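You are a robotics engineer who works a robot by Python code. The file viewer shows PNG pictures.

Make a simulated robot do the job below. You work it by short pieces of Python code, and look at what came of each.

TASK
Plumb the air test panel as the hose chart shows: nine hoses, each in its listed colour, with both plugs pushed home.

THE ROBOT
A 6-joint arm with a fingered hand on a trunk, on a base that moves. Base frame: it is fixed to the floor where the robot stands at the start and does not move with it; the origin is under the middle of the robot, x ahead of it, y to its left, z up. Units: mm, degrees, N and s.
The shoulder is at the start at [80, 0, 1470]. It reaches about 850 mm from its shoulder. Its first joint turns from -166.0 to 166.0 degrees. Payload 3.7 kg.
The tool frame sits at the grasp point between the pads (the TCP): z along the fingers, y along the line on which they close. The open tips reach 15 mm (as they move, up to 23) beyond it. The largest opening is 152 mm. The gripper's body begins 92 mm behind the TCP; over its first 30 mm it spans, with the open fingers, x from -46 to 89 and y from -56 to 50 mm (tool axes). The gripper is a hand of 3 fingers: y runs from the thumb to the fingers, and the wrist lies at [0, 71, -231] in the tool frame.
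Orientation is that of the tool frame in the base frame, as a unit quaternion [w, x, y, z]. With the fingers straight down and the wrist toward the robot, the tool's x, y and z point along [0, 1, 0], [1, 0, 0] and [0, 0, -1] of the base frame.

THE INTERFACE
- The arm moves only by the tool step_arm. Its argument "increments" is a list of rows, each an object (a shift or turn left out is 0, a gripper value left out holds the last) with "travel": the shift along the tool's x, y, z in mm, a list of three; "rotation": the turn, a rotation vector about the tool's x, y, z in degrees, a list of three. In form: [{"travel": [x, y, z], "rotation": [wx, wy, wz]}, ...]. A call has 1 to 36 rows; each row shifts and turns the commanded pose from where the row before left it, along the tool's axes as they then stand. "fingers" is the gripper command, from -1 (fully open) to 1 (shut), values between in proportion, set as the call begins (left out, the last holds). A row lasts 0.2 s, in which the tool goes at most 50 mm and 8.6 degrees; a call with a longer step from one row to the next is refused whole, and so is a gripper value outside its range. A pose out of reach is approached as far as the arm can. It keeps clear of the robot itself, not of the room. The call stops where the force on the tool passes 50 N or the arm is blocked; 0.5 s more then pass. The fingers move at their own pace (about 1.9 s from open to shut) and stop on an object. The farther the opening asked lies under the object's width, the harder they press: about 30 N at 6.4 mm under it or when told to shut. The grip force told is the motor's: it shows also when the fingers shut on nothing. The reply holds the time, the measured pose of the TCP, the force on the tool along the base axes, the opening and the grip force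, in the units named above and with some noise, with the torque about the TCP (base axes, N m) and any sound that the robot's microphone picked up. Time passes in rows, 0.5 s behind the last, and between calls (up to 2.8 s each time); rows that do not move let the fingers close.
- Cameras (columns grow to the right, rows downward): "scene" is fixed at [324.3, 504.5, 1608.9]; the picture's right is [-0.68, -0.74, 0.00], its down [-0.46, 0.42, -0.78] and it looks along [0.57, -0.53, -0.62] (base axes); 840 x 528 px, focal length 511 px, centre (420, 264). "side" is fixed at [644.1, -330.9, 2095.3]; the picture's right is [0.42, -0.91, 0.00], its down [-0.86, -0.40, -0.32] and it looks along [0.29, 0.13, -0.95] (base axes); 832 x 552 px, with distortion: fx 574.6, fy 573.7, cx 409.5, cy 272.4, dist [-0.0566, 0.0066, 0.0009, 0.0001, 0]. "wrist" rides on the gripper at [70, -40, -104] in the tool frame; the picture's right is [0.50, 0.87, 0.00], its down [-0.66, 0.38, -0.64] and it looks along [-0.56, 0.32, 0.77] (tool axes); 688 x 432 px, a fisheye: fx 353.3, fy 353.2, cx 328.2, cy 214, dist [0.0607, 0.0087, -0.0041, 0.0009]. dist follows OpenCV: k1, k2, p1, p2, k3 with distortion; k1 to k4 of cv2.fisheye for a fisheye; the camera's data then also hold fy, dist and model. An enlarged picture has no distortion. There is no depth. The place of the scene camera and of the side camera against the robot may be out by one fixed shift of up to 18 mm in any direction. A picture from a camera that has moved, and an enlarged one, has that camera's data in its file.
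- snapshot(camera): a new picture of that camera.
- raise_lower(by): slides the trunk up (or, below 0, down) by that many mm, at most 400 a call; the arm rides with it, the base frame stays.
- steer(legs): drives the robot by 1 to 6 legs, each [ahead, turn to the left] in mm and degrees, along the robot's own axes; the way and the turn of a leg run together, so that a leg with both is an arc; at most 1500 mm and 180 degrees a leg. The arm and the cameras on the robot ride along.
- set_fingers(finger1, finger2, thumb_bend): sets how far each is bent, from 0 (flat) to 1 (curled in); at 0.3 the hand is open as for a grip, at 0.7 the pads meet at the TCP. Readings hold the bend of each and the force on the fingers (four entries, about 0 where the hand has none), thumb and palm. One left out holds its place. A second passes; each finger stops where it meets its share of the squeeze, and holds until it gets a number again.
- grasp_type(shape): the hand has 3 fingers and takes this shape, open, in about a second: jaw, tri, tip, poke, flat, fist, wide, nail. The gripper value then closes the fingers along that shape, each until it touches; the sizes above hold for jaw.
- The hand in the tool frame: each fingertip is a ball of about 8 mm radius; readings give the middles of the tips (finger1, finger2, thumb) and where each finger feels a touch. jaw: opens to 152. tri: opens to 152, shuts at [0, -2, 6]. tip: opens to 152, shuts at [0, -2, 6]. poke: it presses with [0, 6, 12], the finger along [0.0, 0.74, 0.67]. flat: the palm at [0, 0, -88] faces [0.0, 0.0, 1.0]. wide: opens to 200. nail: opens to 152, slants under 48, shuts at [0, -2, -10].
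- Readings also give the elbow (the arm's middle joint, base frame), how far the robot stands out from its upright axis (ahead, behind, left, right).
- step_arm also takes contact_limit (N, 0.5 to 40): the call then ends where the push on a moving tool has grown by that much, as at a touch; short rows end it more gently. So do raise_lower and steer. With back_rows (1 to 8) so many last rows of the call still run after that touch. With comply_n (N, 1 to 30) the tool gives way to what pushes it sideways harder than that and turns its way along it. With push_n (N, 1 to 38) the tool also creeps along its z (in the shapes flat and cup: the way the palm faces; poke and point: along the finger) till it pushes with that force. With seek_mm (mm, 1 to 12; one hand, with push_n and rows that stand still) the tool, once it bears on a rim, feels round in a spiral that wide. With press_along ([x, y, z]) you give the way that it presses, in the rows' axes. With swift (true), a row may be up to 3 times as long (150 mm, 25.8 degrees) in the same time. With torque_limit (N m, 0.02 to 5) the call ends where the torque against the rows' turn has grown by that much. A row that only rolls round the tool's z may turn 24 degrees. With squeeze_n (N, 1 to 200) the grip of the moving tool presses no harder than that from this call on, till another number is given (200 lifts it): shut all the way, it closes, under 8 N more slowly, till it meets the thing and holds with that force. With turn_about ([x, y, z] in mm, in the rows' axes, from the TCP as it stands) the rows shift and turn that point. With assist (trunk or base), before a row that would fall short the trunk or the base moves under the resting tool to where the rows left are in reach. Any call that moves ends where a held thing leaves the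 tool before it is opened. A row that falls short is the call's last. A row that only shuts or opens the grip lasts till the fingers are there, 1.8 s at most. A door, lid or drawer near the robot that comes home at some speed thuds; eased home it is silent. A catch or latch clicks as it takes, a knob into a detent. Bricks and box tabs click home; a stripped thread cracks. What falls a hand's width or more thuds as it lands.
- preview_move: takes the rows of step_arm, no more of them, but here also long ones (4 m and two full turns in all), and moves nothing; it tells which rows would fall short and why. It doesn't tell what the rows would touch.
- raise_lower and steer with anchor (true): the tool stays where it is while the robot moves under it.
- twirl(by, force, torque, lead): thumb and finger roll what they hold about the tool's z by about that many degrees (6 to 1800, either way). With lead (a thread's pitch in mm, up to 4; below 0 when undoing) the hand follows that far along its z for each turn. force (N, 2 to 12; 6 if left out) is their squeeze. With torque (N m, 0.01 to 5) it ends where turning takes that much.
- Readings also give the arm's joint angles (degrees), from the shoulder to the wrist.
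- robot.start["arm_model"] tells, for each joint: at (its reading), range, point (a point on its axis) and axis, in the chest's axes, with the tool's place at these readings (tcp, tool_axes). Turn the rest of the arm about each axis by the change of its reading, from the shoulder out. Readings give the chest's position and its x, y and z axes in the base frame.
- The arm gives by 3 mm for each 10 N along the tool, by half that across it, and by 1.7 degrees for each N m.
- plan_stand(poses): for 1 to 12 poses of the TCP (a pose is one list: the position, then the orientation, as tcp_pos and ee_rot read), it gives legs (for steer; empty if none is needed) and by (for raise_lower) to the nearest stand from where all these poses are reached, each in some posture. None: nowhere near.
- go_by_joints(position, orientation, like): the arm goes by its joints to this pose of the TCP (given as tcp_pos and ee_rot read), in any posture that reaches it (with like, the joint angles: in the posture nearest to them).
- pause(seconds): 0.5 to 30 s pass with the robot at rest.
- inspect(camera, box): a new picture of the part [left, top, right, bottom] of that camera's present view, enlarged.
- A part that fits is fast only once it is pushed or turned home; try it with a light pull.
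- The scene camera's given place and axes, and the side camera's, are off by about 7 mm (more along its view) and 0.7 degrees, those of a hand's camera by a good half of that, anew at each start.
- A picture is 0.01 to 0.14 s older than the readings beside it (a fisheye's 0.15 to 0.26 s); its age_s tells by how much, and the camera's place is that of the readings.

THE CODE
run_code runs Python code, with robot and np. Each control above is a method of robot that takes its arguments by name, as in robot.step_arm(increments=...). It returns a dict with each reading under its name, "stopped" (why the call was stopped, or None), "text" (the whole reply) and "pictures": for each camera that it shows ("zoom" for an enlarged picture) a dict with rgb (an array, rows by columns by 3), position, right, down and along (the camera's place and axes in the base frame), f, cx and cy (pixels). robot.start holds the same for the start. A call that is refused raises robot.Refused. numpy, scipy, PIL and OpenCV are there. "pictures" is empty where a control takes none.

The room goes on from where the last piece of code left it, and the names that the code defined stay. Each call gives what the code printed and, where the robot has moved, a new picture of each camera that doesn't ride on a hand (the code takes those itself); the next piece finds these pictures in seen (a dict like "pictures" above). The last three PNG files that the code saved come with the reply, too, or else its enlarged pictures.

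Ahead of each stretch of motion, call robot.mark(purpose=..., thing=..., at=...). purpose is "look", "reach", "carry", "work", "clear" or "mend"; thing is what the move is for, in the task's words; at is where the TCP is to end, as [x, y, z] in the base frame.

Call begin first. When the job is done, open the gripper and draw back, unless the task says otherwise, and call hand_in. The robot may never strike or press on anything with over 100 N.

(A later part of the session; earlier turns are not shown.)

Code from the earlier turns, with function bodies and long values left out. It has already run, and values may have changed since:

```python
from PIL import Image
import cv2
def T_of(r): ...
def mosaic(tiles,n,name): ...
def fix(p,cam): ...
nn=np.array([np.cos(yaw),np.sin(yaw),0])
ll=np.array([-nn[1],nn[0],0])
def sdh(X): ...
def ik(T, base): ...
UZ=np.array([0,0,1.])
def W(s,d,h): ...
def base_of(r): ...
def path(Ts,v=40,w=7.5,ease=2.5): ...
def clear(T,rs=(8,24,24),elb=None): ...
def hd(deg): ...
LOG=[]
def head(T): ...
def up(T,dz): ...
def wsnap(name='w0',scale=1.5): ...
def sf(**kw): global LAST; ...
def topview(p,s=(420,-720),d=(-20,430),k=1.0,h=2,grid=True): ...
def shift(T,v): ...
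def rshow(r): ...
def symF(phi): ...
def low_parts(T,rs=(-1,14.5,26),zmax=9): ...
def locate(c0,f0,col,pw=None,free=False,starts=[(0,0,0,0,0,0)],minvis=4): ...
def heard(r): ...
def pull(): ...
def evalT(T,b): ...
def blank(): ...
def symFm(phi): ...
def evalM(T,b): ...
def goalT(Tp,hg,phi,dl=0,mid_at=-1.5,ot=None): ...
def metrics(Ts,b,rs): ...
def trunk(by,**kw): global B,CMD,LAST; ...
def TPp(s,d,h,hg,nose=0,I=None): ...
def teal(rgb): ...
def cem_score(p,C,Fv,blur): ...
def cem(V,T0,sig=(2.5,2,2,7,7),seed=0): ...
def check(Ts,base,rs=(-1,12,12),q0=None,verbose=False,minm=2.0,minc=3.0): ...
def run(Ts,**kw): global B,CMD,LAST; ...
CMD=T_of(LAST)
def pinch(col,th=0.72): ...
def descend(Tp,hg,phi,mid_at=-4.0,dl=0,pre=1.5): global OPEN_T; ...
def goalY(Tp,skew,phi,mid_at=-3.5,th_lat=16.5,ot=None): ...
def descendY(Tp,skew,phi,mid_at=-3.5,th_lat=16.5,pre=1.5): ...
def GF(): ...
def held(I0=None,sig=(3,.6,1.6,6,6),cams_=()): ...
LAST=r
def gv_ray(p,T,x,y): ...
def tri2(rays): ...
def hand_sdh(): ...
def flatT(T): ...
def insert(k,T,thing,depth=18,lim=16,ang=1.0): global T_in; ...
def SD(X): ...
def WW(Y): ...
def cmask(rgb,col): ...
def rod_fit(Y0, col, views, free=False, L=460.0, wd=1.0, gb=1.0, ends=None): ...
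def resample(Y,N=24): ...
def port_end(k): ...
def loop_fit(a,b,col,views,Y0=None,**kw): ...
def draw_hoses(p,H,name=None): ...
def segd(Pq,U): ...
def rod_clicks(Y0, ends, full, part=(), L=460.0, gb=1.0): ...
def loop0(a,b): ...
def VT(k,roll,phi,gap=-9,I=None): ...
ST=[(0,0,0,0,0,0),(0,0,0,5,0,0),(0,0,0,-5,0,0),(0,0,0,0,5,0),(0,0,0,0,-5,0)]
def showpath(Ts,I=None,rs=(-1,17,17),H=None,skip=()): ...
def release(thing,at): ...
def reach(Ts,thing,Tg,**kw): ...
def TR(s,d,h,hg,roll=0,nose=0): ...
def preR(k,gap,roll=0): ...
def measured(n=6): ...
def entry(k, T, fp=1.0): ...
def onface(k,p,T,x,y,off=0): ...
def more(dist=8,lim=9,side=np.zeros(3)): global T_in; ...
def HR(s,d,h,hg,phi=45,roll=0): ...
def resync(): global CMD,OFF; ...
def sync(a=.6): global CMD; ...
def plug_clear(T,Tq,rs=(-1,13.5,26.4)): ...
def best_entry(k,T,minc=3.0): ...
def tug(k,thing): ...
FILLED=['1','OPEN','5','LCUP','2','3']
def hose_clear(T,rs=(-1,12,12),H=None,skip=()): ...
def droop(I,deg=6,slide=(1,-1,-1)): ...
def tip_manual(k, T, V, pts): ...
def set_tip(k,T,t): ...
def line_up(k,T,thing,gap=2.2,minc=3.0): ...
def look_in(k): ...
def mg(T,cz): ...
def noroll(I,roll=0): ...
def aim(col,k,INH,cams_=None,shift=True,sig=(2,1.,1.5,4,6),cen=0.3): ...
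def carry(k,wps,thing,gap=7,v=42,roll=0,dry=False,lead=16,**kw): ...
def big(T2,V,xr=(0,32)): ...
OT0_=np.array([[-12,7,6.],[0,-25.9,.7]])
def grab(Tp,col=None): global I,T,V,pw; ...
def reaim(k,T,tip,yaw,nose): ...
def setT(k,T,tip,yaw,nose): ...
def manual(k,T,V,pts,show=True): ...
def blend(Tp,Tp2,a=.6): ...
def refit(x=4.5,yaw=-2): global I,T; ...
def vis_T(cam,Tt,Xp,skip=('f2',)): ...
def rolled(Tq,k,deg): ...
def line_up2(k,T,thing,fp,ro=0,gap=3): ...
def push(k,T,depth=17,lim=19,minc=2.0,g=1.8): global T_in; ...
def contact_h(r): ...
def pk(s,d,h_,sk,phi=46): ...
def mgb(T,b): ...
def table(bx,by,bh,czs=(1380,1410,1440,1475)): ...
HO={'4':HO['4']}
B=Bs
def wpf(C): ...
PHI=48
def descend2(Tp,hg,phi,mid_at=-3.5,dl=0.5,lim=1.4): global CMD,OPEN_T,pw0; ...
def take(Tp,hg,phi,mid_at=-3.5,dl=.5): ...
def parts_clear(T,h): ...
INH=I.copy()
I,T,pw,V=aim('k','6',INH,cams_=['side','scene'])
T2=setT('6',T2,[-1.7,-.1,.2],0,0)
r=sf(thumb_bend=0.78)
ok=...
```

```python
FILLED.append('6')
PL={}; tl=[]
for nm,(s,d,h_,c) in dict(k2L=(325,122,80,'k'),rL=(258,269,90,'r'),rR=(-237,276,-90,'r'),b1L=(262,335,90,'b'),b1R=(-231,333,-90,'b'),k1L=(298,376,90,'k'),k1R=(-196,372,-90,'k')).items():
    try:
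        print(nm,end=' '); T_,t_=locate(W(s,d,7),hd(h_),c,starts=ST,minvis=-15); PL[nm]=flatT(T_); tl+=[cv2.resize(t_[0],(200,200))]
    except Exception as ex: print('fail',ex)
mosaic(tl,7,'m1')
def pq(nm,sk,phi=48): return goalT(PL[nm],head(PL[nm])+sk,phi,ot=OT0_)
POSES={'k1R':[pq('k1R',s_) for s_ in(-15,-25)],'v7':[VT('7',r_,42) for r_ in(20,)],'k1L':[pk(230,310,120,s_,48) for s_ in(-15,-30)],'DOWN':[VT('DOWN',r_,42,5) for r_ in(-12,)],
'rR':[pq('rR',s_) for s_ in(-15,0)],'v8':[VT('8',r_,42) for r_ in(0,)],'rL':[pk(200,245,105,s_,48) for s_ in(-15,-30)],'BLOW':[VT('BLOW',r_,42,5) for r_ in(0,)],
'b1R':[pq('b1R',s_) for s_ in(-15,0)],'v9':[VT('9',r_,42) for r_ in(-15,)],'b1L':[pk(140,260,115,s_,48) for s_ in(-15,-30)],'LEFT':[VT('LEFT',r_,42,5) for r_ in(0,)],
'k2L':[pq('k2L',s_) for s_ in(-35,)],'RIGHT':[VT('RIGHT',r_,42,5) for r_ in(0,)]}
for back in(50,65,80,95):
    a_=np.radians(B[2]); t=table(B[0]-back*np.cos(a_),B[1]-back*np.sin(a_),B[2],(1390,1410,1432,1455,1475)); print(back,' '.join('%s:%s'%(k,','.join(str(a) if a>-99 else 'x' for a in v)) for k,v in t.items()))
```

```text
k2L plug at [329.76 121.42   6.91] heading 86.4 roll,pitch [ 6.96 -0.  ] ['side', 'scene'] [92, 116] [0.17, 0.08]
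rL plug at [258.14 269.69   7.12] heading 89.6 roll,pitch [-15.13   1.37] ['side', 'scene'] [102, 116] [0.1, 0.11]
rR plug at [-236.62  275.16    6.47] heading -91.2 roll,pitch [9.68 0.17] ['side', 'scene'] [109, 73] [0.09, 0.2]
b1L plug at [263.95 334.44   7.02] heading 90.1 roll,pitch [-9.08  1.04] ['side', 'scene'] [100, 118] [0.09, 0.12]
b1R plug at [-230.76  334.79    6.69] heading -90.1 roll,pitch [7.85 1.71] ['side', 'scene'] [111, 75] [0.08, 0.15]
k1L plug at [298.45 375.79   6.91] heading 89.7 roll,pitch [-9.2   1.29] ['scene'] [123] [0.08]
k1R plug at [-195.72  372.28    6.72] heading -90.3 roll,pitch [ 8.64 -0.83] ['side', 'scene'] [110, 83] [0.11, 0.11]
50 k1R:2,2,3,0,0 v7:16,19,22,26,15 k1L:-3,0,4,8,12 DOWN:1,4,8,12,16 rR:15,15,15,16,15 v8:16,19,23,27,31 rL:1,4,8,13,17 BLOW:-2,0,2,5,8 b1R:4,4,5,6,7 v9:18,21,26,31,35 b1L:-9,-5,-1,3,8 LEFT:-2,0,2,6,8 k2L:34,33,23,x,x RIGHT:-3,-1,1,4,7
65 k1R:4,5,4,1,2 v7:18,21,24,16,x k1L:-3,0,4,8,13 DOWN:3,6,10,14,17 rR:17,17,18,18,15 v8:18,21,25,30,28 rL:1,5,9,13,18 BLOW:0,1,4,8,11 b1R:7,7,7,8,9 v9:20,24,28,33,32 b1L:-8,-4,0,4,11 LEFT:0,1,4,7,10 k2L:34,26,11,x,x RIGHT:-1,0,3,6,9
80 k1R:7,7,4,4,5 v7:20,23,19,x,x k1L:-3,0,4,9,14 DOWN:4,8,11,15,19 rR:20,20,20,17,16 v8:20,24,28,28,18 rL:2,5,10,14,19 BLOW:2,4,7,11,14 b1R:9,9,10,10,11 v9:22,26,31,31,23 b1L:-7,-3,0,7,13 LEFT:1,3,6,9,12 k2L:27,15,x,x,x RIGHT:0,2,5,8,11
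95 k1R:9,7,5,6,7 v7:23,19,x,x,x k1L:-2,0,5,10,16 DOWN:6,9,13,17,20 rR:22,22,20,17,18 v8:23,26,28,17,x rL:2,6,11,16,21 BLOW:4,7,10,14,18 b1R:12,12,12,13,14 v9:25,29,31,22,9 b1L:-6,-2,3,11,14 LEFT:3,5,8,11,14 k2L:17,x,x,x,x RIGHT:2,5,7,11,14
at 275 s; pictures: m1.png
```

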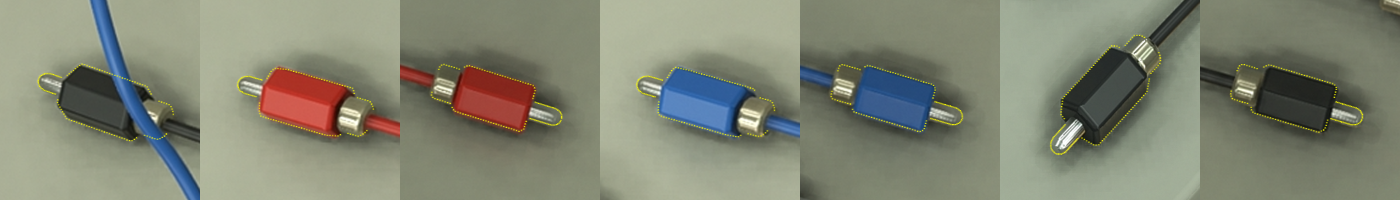

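```python
import inspect as _insp
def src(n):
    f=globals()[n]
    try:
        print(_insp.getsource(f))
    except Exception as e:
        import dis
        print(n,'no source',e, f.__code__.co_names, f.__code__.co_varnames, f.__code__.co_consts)
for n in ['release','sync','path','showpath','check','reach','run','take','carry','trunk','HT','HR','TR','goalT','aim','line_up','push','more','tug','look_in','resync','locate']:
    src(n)
```

```text
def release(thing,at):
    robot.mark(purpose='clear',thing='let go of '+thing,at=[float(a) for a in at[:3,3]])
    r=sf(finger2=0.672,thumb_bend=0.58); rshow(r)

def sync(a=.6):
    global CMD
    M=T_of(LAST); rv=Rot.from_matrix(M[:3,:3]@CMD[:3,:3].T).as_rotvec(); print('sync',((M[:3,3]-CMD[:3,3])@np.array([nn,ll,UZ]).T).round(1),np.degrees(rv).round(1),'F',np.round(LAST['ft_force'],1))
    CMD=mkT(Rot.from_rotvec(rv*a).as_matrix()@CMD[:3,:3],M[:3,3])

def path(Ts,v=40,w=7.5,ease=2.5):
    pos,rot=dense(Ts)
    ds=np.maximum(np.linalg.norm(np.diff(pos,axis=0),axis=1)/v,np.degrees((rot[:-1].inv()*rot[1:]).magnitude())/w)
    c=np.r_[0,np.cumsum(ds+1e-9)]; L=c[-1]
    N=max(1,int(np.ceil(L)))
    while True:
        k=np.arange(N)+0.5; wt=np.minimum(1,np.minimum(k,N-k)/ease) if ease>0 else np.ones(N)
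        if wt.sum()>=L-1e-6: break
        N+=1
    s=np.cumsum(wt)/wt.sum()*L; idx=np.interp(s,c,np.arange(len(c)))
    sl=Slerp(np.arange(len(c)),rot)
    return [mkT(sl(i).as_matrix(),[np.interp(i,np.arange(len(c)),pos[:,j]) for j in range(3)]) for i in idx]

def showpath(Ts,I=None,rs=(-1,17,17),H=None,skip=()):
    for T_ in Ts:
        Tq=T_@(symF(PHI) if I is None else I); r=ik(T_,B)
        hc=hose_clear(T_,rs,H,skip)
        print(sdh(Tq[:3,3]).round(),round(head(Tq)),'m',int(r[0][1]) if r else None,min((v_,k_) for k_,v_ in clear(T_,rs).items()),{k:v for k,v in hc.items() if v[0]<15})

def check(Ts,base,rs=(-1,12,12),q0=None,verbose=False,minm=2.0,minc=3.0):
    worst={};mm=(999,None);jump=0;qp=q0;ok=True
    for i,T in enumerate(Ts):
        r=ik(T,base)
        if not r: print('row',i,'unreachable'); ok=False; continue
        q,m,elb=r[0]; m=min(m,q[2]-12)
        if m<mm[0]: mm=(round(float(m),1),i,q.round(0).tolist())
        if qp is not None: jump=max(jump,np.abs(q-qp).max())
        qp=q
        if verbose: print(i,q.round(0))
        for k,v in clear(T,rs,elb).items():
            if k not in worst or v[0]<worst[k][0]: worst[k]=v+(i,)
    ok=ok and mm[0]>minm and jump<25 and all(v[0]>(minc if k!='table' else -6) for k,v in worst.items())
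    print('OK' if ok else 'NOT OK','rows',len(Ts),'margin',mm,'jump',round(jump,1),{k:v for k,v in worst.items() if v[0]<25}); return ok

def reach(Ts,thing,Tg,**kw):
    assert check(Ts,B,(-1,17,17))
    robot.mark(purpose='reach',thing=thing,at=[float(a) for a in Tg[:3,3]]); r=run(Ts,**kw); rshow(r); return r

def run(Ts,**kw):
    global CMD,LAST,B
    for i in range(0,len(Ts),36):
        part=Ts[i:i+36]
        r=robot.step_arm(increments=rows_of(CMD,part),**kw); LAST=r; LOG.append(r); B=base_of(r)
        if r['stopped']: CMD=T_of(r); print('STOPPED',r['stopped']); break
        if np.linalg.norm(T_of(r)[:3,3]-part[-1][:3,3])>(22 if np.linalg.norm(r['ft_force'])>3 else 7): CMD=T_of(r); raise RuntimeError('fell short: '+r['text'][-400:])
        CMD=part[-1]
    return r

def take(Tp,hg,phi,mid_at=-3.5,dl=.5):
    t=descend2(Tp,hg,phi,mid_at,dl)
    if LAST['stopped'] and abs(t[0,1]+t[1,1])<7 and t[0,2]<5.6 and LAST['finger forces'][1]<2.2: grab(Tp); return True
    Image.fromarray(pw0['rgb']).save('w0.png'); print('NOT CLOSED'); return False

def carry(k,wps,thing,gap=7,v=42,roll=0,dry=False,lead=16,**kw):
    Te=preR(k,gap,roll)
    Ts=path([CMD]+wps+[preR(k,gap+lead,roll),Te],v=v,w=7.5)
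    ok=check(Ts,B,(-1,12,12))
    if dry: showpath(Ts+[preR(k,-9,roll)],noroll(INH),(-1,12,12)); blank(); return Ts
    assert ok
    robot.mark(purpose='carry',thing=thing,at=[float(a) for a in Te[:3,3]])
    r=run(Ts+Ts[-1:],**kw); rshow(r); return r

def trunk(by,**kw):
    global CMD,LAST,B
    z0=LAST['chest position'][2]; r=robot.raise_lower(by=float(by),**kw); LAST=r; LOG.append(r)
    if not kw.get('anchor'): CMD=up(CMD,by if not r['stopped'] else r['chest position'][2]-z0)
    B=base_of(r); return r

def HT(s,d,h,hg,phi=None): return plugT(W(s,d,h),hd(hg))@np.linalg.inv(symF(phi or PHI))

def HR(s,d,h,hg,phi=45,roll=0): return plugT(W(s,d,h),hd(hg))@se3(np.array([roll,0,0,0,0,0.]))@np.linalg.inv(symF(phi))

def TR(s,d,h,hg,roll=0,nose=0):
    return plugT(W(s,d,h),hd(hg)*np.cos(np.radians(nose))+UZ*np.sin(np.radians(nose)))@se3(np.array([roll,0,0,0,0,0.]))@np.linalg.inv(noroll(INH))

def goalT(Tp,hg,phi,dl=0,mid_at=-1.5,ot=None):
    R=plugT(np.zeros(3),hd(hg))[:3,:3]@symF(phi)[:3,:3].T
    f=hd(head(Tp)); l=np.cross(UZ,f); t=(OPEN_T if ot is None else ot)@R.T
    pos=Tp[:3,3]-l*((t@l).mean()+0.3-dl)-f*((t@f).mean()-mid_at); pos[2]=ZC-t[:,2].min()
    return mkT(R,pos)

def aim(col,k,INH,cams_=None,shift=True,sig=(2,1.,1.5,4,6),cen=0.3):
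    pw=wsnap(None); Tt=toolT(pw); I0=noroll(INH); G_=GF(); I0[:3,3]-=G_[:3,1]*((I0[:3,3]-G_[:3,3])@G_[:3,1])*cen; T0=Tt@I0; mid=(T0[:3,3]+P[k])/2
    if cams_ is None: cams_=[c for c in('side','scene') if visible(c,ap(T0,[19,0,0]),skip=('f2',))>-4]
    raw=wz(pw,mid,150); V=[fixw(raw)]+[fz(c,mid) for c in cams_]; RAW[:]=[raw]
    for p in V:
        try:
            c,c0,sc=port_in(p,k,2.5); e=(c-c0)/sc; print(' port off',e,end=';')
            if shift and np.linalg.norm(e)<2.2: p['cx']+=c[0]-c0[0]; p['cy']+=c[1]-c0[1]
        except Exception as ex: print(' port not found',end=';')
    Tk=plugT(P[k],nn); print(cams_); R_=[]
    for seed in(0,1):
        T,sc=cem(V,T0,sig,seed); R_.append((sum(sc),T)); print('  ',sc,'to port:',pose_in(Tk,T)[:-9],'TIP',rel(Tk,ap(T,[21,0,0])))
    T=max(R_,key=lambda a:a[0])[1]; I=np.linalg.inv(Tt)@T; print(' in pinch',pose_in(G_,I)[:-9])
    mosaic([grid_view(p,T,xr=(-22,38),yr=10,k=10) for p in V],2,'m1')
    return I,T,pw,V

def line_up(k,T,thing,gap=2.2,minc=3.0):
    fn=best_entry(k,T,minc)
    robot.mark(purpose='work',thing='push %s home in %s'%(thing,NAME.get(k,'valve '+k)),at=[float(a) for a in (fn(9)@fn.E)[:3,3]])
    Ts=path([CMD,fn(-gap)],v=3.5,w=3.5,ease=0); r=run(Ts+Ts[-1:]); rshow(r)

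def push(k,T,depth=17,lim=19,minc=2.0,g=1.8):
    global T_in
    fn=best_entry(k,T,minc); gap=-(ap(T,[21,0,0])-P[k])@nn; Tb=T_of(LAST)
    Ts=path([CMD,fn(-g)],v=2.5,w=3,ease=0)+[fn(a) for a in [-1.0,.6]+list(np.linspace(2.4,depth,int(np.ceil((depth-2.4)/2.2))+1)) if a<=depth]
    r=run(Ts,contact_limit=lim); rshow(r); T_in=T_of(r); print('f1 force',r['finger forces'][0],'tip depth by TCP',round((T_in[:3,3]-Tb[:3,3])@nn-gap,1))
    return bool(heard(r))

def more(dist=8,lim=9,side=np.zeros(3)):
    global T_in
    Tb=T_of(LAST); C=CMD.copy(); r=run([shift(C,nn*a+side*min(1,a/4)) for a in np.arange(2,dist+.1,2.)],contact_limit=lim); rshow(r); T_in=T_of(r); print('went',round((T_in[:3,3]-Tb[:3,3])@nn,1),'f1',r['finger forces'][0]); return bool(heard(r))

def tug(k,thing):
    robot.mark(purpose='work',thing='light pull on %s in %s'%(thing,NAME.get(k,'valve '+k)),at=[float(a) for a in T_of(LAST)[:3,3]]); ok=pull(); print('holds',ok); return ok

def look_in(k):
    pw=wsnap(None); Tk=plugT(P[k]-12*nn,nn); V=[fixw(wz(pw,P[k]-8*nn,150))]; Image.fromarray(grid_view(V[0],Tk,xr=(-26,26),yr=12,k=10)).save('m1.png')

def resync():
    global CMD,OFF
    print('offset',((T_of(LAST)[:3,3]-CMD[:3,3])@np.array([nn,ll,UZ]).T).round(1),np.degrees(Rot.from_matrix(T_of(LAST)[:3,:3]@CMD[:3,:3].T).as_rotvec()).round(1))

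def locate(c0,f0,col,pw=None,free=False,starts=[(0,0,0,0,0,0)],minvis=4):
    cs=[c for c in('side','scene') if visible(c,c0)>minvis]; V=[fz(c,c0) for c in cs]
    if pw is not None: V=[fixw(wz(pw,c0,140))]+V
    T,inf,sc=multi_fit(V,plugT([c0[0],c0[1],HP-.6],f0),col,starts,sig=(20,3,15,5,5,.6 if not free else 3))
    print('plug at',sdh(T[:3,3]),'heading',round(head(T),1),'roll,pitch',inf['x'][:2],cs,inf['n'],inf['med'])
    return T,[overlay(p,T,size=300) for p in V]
at 275 s; pictures: none, as the robot has not moved
```

```python
ps=robot.snapshot(camera='side'); pc=robot.snapshot(camera='scene')
Image.fromarray(ps['pictures']['side']['rgb']).resize((1664,1104),Image.LANCZOS).save('s0.png')
Image.fromarray(pc['pictures']['scene']['rgb']).resize((1680,1056),Image.LANCZOS).save('s1.png')
pw=wsnap('w0')
```

```text
at 275 s; pictures: s0.png, s1.png, w0.png
```

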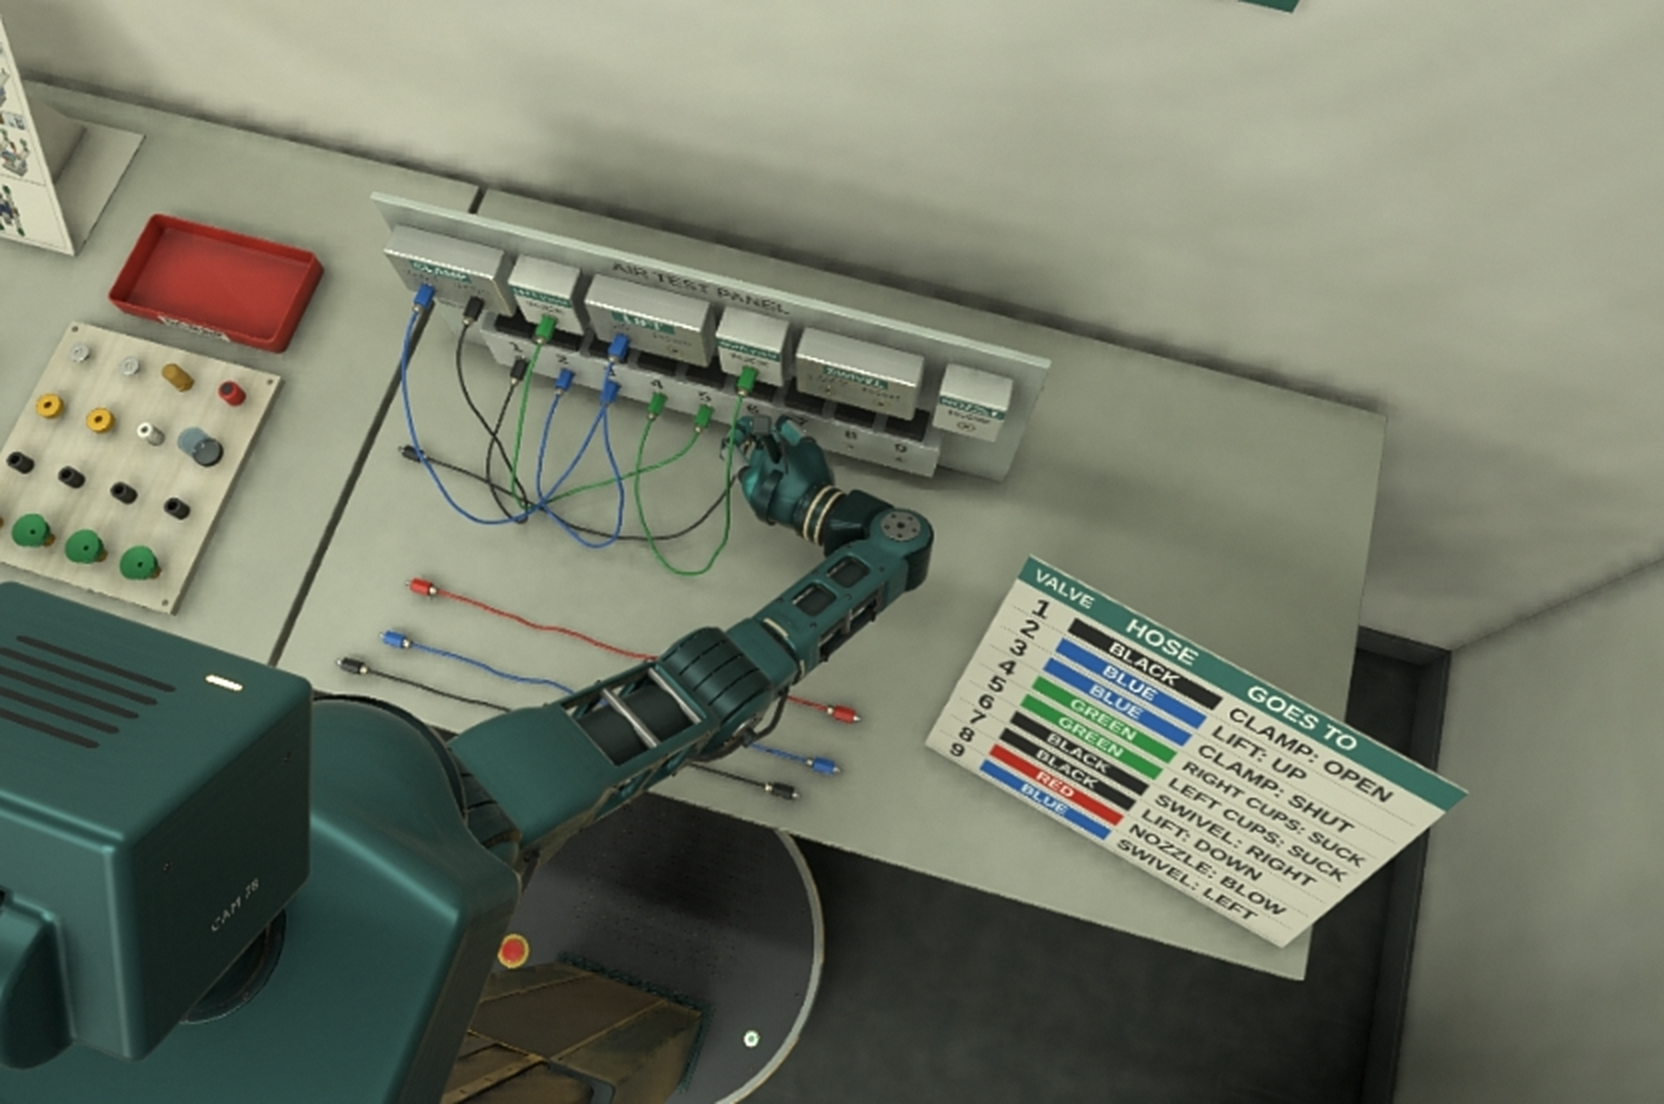

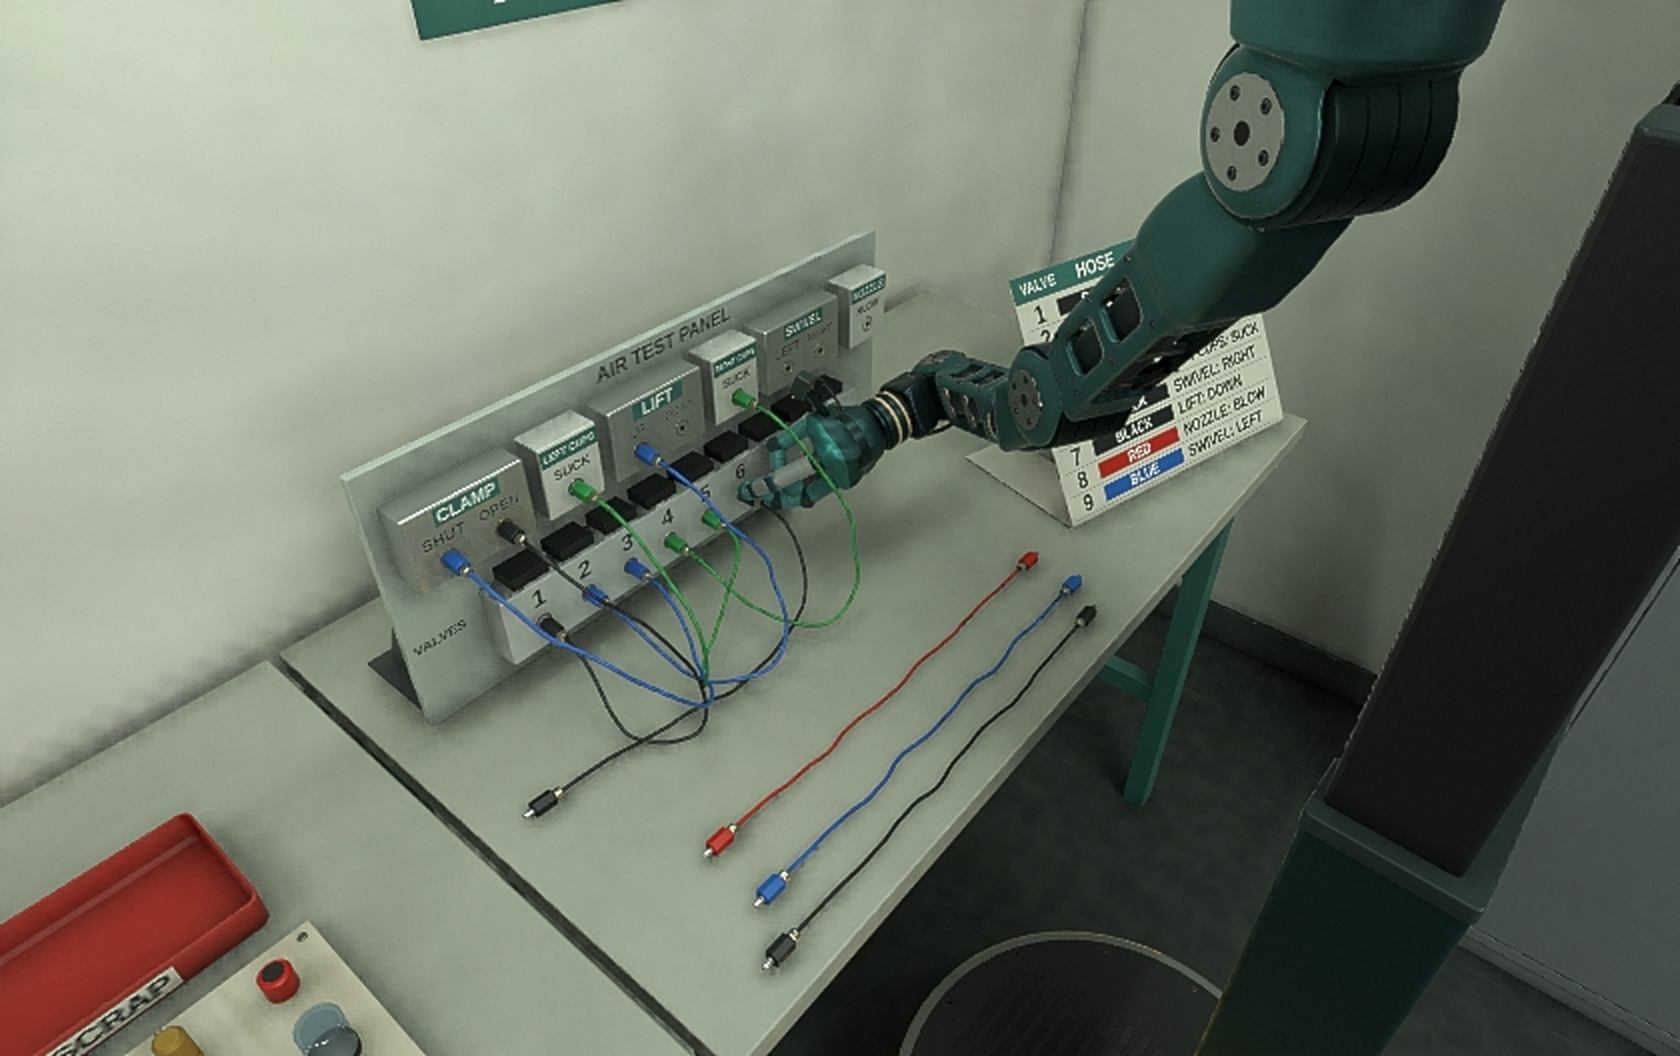

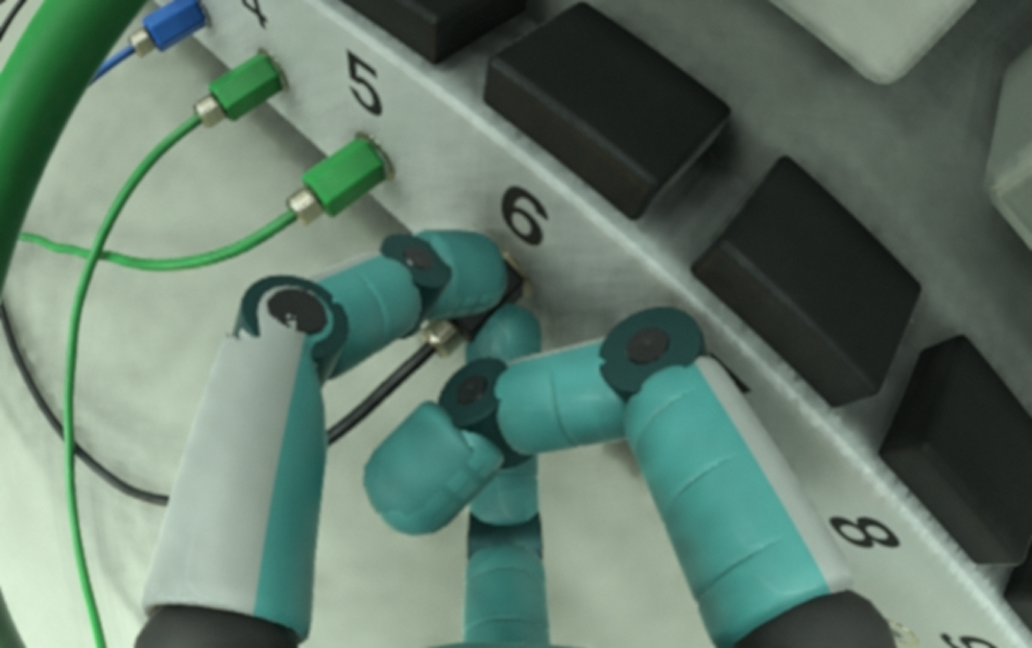

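```python
ps=fix(ps['pictures']['side'],'side'); pc=fix(pc['pictures']['scene'],'scene')
print(nn, np.degrees(np.arctan2(nn[1],nn[0])), sdh(T_of(LAST)[:3,3]), (T_of(LAST)[:3,2]@np.array([ll,-nn,UZ]).T).round(2))
Tq=T_of(LAST)@symF(PHI); print(sdh(Tq[:3,3]), head(Tq), (Tq[:3,2]@np.array([ll,-nn,UZ]).T).round(2))
print(HO['4'].round(0).tolist())
C0=T_of(LAST)
u=Tq[:3,2]
wp=[C0,shift(C0,u*14-nn*3),HR(-100,70,108,-5,48,38),HR(-150,150,105,-35,48,22),HR(-180,215,85,-70,48,5)]
Ts=path(wp); showpath(Ts); check(Ts,B,(-1,17,17))
Image.fromarray(topview(ps)).save('s0.png')
```

```text
[0.99 0.14 0.  ] 8.040049751871976 [-63.73  11.84  88.6 ] [ 0.54 -0.67 -0.51]
[-57.96  14.16  82.23] 6.967925996204478 [-0.68 -0.1   0.73]
[[55.0, 30.0, 75.0], [58.0, 49.0, 71.0], [58.0, 68.0, 65.0], [56.0, 86.0, 57.0], [53.0, 103.0, 47.0], [46.0, 120.0, 38.0], [36.0, 135.0, 29.0], [23.0, 148.0, 22.0], [8.0, 161.0, 17.0], [-9.0, 171.0, 15.0], [-27.0, 176.0, 21.0], [-43.0, 175.0, 32.0], [-54.0, 170.0, 48.0], [-61.0, 164.0, 65.0], [-67.0, 157.0, 83.0], [-71.0, 148.0, 101.0], [-73.0, 138.0, 118.0], [-71.0, 126.0, 133.0], [-67.0, 112.0, 148.0], [-65.0, 99.0, 162.0], [-63.0, 84.0, 176.0], [-61.0, 68.0, 187.0], [-60.0, 50.0, 196.0], [-58.0, 30.0, 200.0]]
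[-63.  15.  88.] 7 m 13 ((5.8, 'f2'), 'manif') {'4': (8, 'th', 380), 'P6': (1, 'f2')}
[-78.  25. 100.] 5 m 11 ((15.8, 'f2'), 'manif') {'4': (3, 'th', 380)}
[-92.  54. 107.] -1 m 12 ((46.2, 'f2'), 'manif') {'4': (-6, 'th', 366)}
[-106.   79.  108.] -8 m 15 ((72.7, 'f2'), 'manif') {'4': (-10, 'th', 353)}
[-118.   98.  107.] -14 m 18 ((83.7, 'f2'), 'table') {'4': (-1, 'th', 340)}
[-129.  115.  107.] -20 m 17 ((84.7, 'f2'), 'table') {'4': (6, 'th', 333)}
[-138.  130.  106.] -26 m 12 ((85.5, 'f2'), 'table') {'4': (14, 'th', 326)}
[-147.  145.  105.] -33 m 8 ((86.1, 'f2'), 'table') {}
[-155.  159.  104.] -39 m 4 ((86.0, 'f2'), 'table') {}
[-162.  173.  101.] -46 m 1 ((84.8, 'f2'), 'table') {}
[-168.  185.   98.] -52 m 0 ((82.7, 'f2'), 'table') {}
[-173.  197.   93.] -58 m -1 ((80.1, 'f2'), 'table') {}
[-177.  207.   89.] -65 m 0 ((77.1, 'f2'), 'table') {}
[-179.  213.   86.] -69 m 0 ((75.0, 'f2'), 'table') {}
[-180.  215.   85.] -70 m 0 ((74.2, 'f2'), 'table') {}
NOT OK rows 15 margin (-1.2, 11, [20.0, -22.0, 122.0, 24.0, -56.0, 78.0]) jump 20.0 {'manif': (5.8, 'f2', 0), 'solen': (8.9, 'f1', 0)}
at 275 s; pictures: s0.png
```

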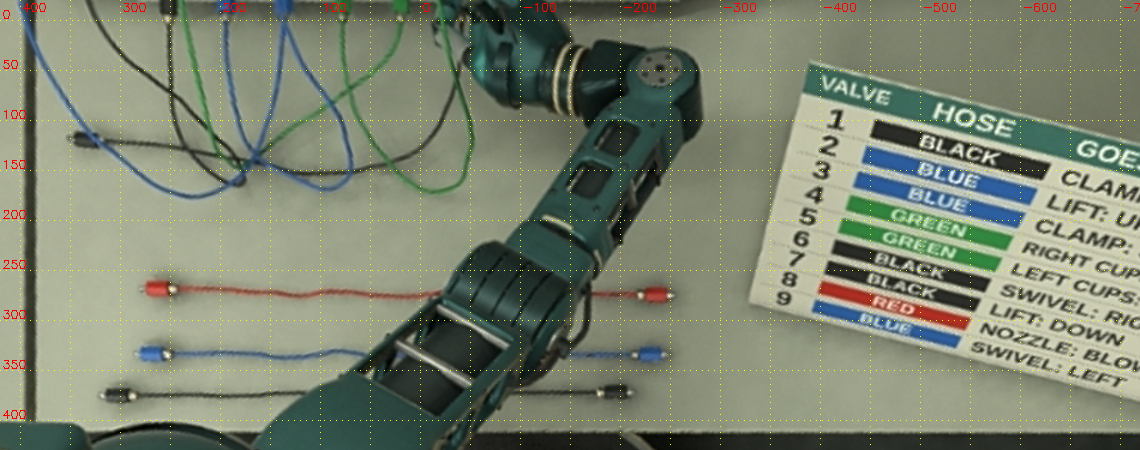

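```python
wp=[C0,shift(C0,u*14-nn*2),HR(-108,40,110,2,48,40),HR(-142,88,105,-12,48,30)]
Ts=path(wp); showpath(Ts); check(Ts,B,(-1,17,17))
Bo=B; a=np.radians(B[2]); dv=-80*np.array([np.cos(a),np.sin(a),0]); B=(Bo[0]+dv[0],Bo[1]+dv[1],Bo[2],Bo[3])
Tp=PL['k1R']
for sk in(-5,-10,-15,-20,-25,-30):
  for phi in (45,48,52):
    Tg=goalT(Tp,head(Tp)+sk,phi,mid_at=-3.5,ot=OT0_); print(sk,phi,ik(Tg,B)[0][0].round(0),mg(Tg,B[3]),plug_clear(Tg,PL['b1R']),low_parts(Tg) if phi==48 else '')
B=Bo
```

```text
[-62.  14.  88.] 7 m 13 ((5.0, 'f2'), 'manif') {'4': (8, 'th', 380), 'P6': (1, 'f2')}
[-78.  18.  99.] 6 m 10 ((9.4, 'f2'), 'manif') {'4': (8, 'th', 386)}
[-105.   37.  110.] 3 m 9 ((25.8, 'wrist'), 'chart') {'4': (3, 'th', 380)}
[-124.   58.  109.] -3 m 10 ((34.5, 'wrist'), 'chart') {'4': (9, 'th', 366)}
[-135.   75.  108.] -8 m 13 ((59.7, 'wrist'), 'chart') {'4': (12, 'th', 353)}
[-140.   85.  106.] -11 m 15 ((76.7, 'wrist'), 'chart') {'4': (13, 'th', 346)}
[-142.   88.  105.] -12 m 16 ((82.3, 'f2'), 'manif') {'4': (13, 'th', 340)}
OK rows 7 margin (9.6, 2, [34.0, 22.0, 60.0, 75.0, -105.0, 23.0]) jump 13.7 {'manif': (5.0, 'f2', 0), 'solen': (8.1, 'f1', 0)}
-5 45 [  5. -22. 109. -21. -53. 142.] -1 (-0.1, 'th') 
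-5 48 [  2. -21. 107. -27. -53. 146.] 0 (-0.9, 'th') [('f2', [-194.0, 391.0], np.float64(2.8)), ('f2', [-186.0, 397.0], np.float64(3.2)), ('f2', [-178.0, 404.0], np.float64(3.7)), ('f2', [-178.0, 404.0], np.float64(3.7)), ('th', [-190.0, 355.0], np.float64(2.1)), ('th', [-183.0, 346.0], np.float64(2.4)), ('th', [-176.0, 337.0], np.float64(2.7)), ('th', [-176.0, 337.0], np.float64(2.7)), ('th', [-167.0, 331.0], np.float64(6.9))]
-5 52 [ -3. -21. 105. -35. -54. 153.] 0 (-2.0, 'th') 
-10 45 [  3. -20. 108. -25. -56. 149.] 0 (-0.2, 'th') 
-10 48 [  0. -19. 106. -31. -57. 153.] 1 (-1.0, 'th') [('f2', [-193.0, 391.0], np.float64(2.8)), ('f2', [-184.0, 397.0], np.float64(3.2)), ('f2', [-175.0, 403.0], np.float64(3.7)), ('f2', [-175.0, 403.0], np.float64(3.7)), ('th', [-191.0, 355.0], np.float64(2.1)), ('th', [-185.0, 345.0], np.float64(2.4)), ('th', [-179.0, 335.0], np.float64(2.7)), ('th', [-179.0, 335.0], np.float64(2.7)), ('th', [-170.0, 329.0], np.float64(6.9))]
-10 52 [ -4. -19. 103. -37. -58. 158.] 1 (-2.2, 'th') 
-15 45 [  2. -18. 106. -29. -60. 155.] 2 (-0.2, 'th') 
-15 48 [ -1. -17. 104. -33. -61. 159.] 3 (-1.0, 'th') [('f2', [-191.0, 391.0], np.float64(2.8)), ('f2', [-182.0, 396.0], np.float64(3.2)), ('f2', [-173.0, 401.0], np.float64(3.7)), ('f2', [-173.0, 401.0], np.float64(3.7)), ('th', [-193.0, 355.0], np.float64(2.1)), ('th', [-187.0, 345.0], np.float64(2.4)), ('th', [-182.0, 334.0], np.float64(2.7)), ('th', [-182.0, 334.0], np.float64(2.7)), ('th', [-174.0, 328.0], np.float64(6.9))]
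-15 52 [ -4. -16. 101. -39. -62. 163.] 4 (-2.1, 'th') 
-20 45 [  1. -15. 105. -31. -63. 161.] 5 (-0.1, 'th') 
-20 48 [ -1. -15. 103. -35. -64. 164.] 5 (-0.9, 'th') [('f2', [-190.0, 390.0], np.float64(2.8)), ('f2', [-180.0, 395.0], np.float64(3.2)), ('f2', [-170.0, 399.0], np.float64(3.7)), ('f2', [-170.0, 399.0], np.float64(3.7)), ('th', [-194.0, 355.0], np.float64(2.1)), ('th', [-190.0, 344.0], np.float64(2.4)), ('th', [-185.0, 334.0], np.float64(2.7)), ('th', [-185.0, 334.0], np.float64(2.7)), ('th', [-178.0, 326.0], np.float64(6.9))]
-20 52 [ -5. -14.  99. -40. -66. 167.] 5 (-2.0, 'th') 
-25 45 [  1. -13. 103. -33. -66. 166.] 6 (-0.0, 'th') 
-25 48 [ -2. -13. 101. -37. -68. 168.] 4 (-0.9, 'th') [('f2', [-188.0, 390.0], np.float64(2.8)), ('f2', [-178.0, 394.0], np.float64(3.2)), ('f2', [-168.0, 397.0], np.float64(3.7)), ('f2', [-168.0, 397.0], np.float64(3.7)), ('th', [-196.0, 355.0], np.float64(2.1)), ('th', [-192.0, 344.0], np.float64(2.4)), ('th', [-189.0, 333.0], np.float64(2.7)), ('th', [-189.0, 333.0], np.float64(2.7)), ('th', [-182.0, 325.0], np.float64(6.9))]
-25 52 [ -5. -11.  97. -41. -69. 171.] 1 (-2.0, 'th') 
-30 45 [  1. -11. 101. -35. -69. 170.] 2 (-0.0, 'th') 
-30 48 [ -1. -10.  99. -38. -71. 172.] 0 (-0.8, 'th') [('f2', [-187.0, 390.0], np.float64(2.8)), ('f2', [-176.0, 392.0], np.float64(3.2)), ('f2', [-166.0, 395.0], np.float64(3.7)), ('f2', [-166.0, 395.0], np.float64(3.7)), ('th', [-197.0, 356.0], np.float64(2.1)), ('th', [-195.0, 344.0], np.float64(2.4)), ('th', [-192.0, 333.0], np.float64(2.7)), ('th', [-192.0, 333.0], np.float64(2.7)), ('th', [-186.0, 324.0], np.float64(6.9))]
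-30 52 [ -4.  -9.  95. -42. -72. 174.] -2 (-1.9, 'th')
at 275 s; pictures: none, as the robot has not moved
```

```python
Bn=(Bo[0]+dv[0],Bo[1]+dv[1],Bo[2],Bo[3]); B=Bn
for nm,ot in(('rR','b1R'),('b1R','k1R')):
  Tp=PL[nm]
  for sk in(0,-10,-20,-25,-30,-35):
    Tg=goalT(Tp,head(Tp)+sk,47,mid_at=-3.5,ot=OT0_); print(nm,sk,ik(Tg,B)[0][0].round(0),mg(Tg,B[3]),plug_clear(Tg,PL[ot]),clear(Tg,(-1,17,17))['chart'])
H2=dict(HO); H2['8']=loop0('8','BLOW')[0]; print(H2['8'].round(0).tolist())
INHs=INH.copy()
for k in('7','8','9'):
  for ro in(-25,-15,-8,0,10,20,30):
    Tq=preR(k,-9,ro); c=clear(Tq,(-1,12,12),ik(Tq,B)[0][2]); print(k,ro,mg(Tq,B[3]),mg(Tq,1410),min((v,n) for n,v in c.items()),{n:v for n,v in hose_clear(Tq,H=H2).items() if v[0]<25})
B=Bo
```

```text
rR 0 [ 11.  -6.  95. -16. -51. 129.] 14 (10.4, 'f2') (87.5, 'f2')
rR -10 [  8.  -2.  91. -25. -56. 144.] 18 (13.7, 'f2') (91.0, 'f2')
rR -20 [  6.   2.  86. -31. -61. 157.] 15 (18.1, 'f2') (93.0, 'th')
rR -25 [  6.   5.  83. -34. -63. 162.] 9 (20.7, 'f2') (92.1, 'th')
rR -30 [  6.   7.  80. -36. -66. 167.] 4 (23.4, 'f2') (91.2, 'th')
rR -35 [  6.   9.  77. -37. -68. 172.] 0 (25.5, 'f2') (90.3, 'th')
b1R 0 [ 14. -16. 104. -13. -49. 124.] 4 (-5.1, 'f2') (108.0, 'th')
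b1R -10 [ 10. -13. 101. -23. -54. 141.] 7 (-4.6, 'f2') (106.2, 'th')
b1R -20 [  7.  -8.  98. -30. -60. 154.] 12 (-4.8, 'f2') (103.2, 'th')
b1R -25 [  7.  -6.  95. -33. -63. 160.] 12 (-3.0, 'f2') (100.3, 'th')
b1R -30 [  6.  -4.  93. -35. -66. 165.] 7 (-1.1, 'f2') (97.4, 'th')
b1R -35 [  6.  -2.  91. -36. -69. 169.] 2 (1.1, 'f2') (94.5, 'th')
[[-165.0, 30.0, 75.0], [-165.0, 49.0, 67.0], [-165.0, 67.0, 60.0], [-165.0, 86.0, 56.0], [-167.0, 104.0, 54.0], [-172.0, 123.0, 53.0], [-180.0, 142.0, 52.0], [-189.0, 160.0, 52.0], [-198.0, 178.0, 52.0], [-208.0, 198.0, 58.0], [-218.0, 213.0, 68.0], [-227.0, 214.0, 78.0], [-234.0, 206.0, 92.0], [-241.0, 194.0, 109.0], [-248.0, 179.0, 125.0], [-254.0, 166.0, 138.0], [-261.0, 152.0, 151.0], [-268.0, 138.0, 164.0], [-275.0, 122.0, 175.0], [-279.0, 105.0, 185.0], [-281.0, 88.0, 191.0], [-281.0, 70.0, 195.0], [-281.0, 51.0, 199.0], [-281.0, 30.0, 200.0]]
7 -25 31 26 ((4.9, 'f2'), 'manif') {'4': (-24, 'palm', 386), 'PRCUP': (16, 'palm'), 'P6': (10, 'th')}
7 -15 29 25 ((4.9, 'f2'), 'manif') {'4': (-12, 'palm', 393), '8': (24, 'f2', 0), 'PRCUP': (21, 'palm'), 'P6': (10, 'th')}
7 -8 28 24 ((4.9, 'f2'), 'manif') {'4': (-5, 'palm', 386), '8': (21, 'f2', 0), 'PRCUP': (22, 'cam'), 'P6': (11, 'th')}
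7 0 27 23 ((4.9, 'f2'), 'manif') {'4': (-6, 'cam', 420), '8': (17, 'f2', 0), 'PRCUP': (13, 'cam'), 'P6': (14, 'th')}
7 10 27 22 ((4.9, 'f2'), 'manif') {'4': (-4, 'cam', 433), '8': (12, 'f2', 0), 'PRCUP': (13, 'cam'), 'P6': (18, 'th')}
7 20 10 23 ((4.9, 'f2'), 'manif') {'4': (15, 'cam', 433), '8': (6, 'f2', 13), 'PRCUP': (24, 'cam'), 'P6': (23, 'th')}
Traceback (most recent call last):
  File "code226", line 11, in <module>
    Tq=preR(k,-9,ro); c=clear(Tq,(-1,12,12),ik(Tq,B)[0][2]); print(k,ro,mg(Tq,B[3]),mg(Tq,1410),min((v,n) for n,v in c.items()),{n:v for n,v in hose_clear(Tq,H=H2).items() if v[0]<25})
                                            ~~~~~~~~^^^
IndexError: list index out of range
at 275 s; pictures: none, as the robot has not moved
```

```python
B=Bo
Te=HR(-142,88,105,-12,48,30)
release('the black plug in valve 6',Te); sync()
wp=[CMD,shift(CMD,u*14-nn*2),HR(-108,40,110,2,48,40),Te]
Ts=path(wp); assert check(Ts,B,(-1,17,17))
r=run(Ts); rshow(r)
robot.mark(purpose='reach',thing='red hose, right plug (back the base up for reach)',at=[float(a) for a in shift(CMD,dv)[:3,3]])
Tb=T_of(LAST); Cb=CMD.copy()
r=robot.steer(legs=[[-80,0]]); LAST=r; LOG.append(r); B=base_of(r); print(r['stopped'],B,r['robot x, y, heading'])
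CMD=T_of(r)@np.linalg.inv(Tb)@Cb; resync(); print(sdh(CMD[:3,3]))
```

```text
stop:  | F(n,l,z) [ 0.16 -1.74 -1.1 ] | grip 1.1 0.1 | tips [[-11.2, 7.2, 6.0], [-0.2, -29.1, 3.1]] | ['mean force: [1.1, -0.02, 0.09]', 'touch: [-, [-10.6, 2.0, 7.9], -]']
sync [ 1.  -0.8  1.7] [ 0.3 -0.1  0.2] F [ 0.4 -1.7 -1.1]
OK rows 7 margin (9.6, 2, [34.0, 22.0, 61.0, 75.0, -105.0, 23.0]) jump 13.4 {'manif': (8.5, 'f2', 0), 'solen': (11.4, 'f1', 0)}
stop:  | F(n,l,z) [-0.57  0.28 -0.2 ] | grip 0.0 0.1 | tips [[-11.2, 7.2, 6.0], [0.5, -25.8, 1.1]] | []
None (415.7, -119.5, np.float64(5.675816252942677), 1432.1) [413.5, -117.2, 5.9]
offset [-1.  -1.1 -0.9] [ 0.4 -0.1 -0.1]
[-143.45  168.35  112.  ]
at 279 s; pictures: scene, side
```

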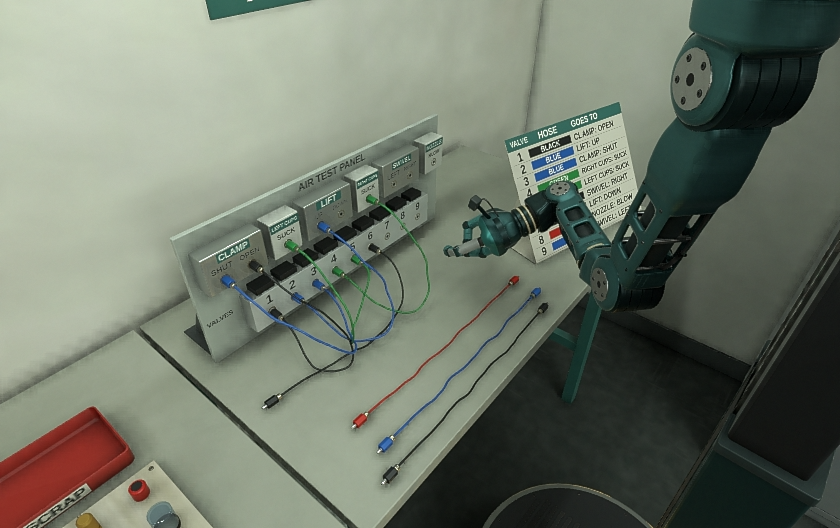

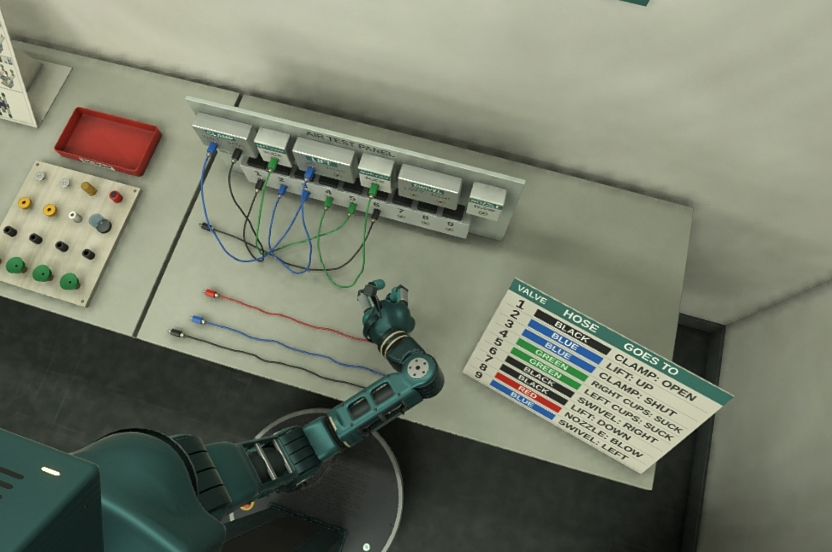

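```python
PHI=47; Tp=PL['rR']; hg=head(Tp)-8
Tg=goalT(Tp,hg,PHI,mid_at=-3.5,ot=OT0_)
Ts=path([CMD,HR(-185,200,90,-50,47,14),HR(-222,250,55,-88,47,2),up(Tg,14)]); showpath(Ts); check(Ts,B,(-1,17,17)); print(LAST['bend'],LAST['fingertips'],OT0_)
```

```text
[-141.  170.  104.] -14 m 17 ((82.2, 'f2'), 'table') {}
[-146.  172.  104.] -18 m 21 ((82.4, 'f2'), 'table') {}
[-154.  176.  102.] -24 m 19 ((82.2, 'f2'), 'table') {}
[-162.  182.   99.] -31 m 16 ((81.2, 'f2'), 'table') {}
[-170.  188.   96.] -38 m 14 ((79.5, 'f2'), 'table') {}
[-179.  194.   93.] -44 m 12 ((77.3, 'f2'), 'table') {}
[-187.  202.   89.] -51 m 11 ((74.8, 'f2'), 'table') {}
[-194.  209.   85.] -58 m 11 ((71.6, 'f2'), 'table') {}
[-201.  217.   80.] -65 m 11 ((67.6, 'f2'), 'table') {}
[-207.  225.   74.] -72 m 12 ((62.6, 'f2'), 'table') {}
[-213.  235.   67.] -79 m 14 ((56.1, 'f2'), 'table') {}
[-220.  247.   58.] -86 m 16 ((47.6, 'f2'), 'table') {}
[-228.  263.   43.] -93 m 17 ((33.6, 'f2'), 'table') {}
[-233.  276.   30.] -98 m 17 ((20.7, 'f2'), 'table') {}
[-235.  281.   25.] -99 m 17 ((15.7, 'f2'), 'table') {}
OK rows 15 margin (11.4, 7, [20.0, -9.0, 111.0, 25.0, -57.0, 79.0]) jump 12.2 {'table': (15.7, 'f2', 14)}
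[1.0, 0.67, 0.58] [[-19.5, -11.1, -47.7], [-11.2, 7.2, 6.0], [0.5, -25.8, 1.1]] [[-12.    7.    6. ]
 [  0.  -25.9   0.7]]
at 279 s; pictures: none, as the robot has not moved
```

```python
reach(Ts+Ts[-1:],'red hose, right plug',Tg)
pw=wsnap(None); Tp2,ov=locate(Tp[:3,3],Tp[:3,0],'red',pw); print(sdh(Tp[:3,3]),head(Tp)); mosaic(ov,3,'m1')
Tp3,ov=locate(Tp[:3,3],Tp[:3,0],'red',None)
```

```text
OK rows 16 margin (11.4, 7, [20.0, -9.0, 111.0, 25.0, -57.0, 79.0]) jump 12.2 {'table': (15.7, 'f2', 14)}
stop:  | F(n,l,z) [ 0.04 -0.41  0.1 ] | grip 0.1 0.1 | tips [[-11.2, 7.2, 6.0], [0.5, -25.8, 1.1]] | []
Traceback (most recent call last):
  File "code47", line 13, in locate
    T,inf,sc=multi_fit(V,plugT([c0[0],c0[1],HP-.6],f0),col,starts,sig=(20,3,15,5,5,.6 if not free else 3))
             ~~~~~~~~~^^^^^^^^^^^^^^^^^^^^^^^^^^^^^^^^^^^^^^^^^^^^^^^^^^^^^^^^^^^^^^^^^^^^^^^^^^^^^^^^^^^^
  File "code35", line 5, in multi_fit
    T,inf=fit_plug(V,T0@se3(np.array(st,float)),col,**kw)
          ~~~~~~~~^^^^^^^^^^^^^^^^^^^^^^^^^^^^^^^^^^^^^^^
  File "code38", line 64, in fit_plug
    EE.append(find_edges(p,samples(p,T,D,step=max(2.5,sc*0.9)),max(2.5,rg*sc),col,sc))
              ~~~~~~~~~~^^^^^^^^^^^^^^^^^^^^^^^^^^^^^^^^^^^^^^^^^^^^^^^^^^^^^^^^^^^^^
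  File "code38", line 41, in find_edges
    s=prof.sum(1)+1; v={'r':prof[:,0]/s,'b':(prof[:,2]-prof[:,0])/s*.6,'g':(prof[:,1]-(prof[:,0]+prof[:,2])/2)/s}[col]; d=-(v[4:]-v[:-4])*400
                       ~~~~~~~~~~~~~~~~~~~~~~~~~~~~~~~~~~~~~~~~~~~~~~~~~~~~~~~~~~~~~~~~~~~~~~~~~~~~~~~~~~~~~~~~~~^^^^^
KeyError: 'red'
at 283 s; pictures: scene, side, 811_zoom.png
```

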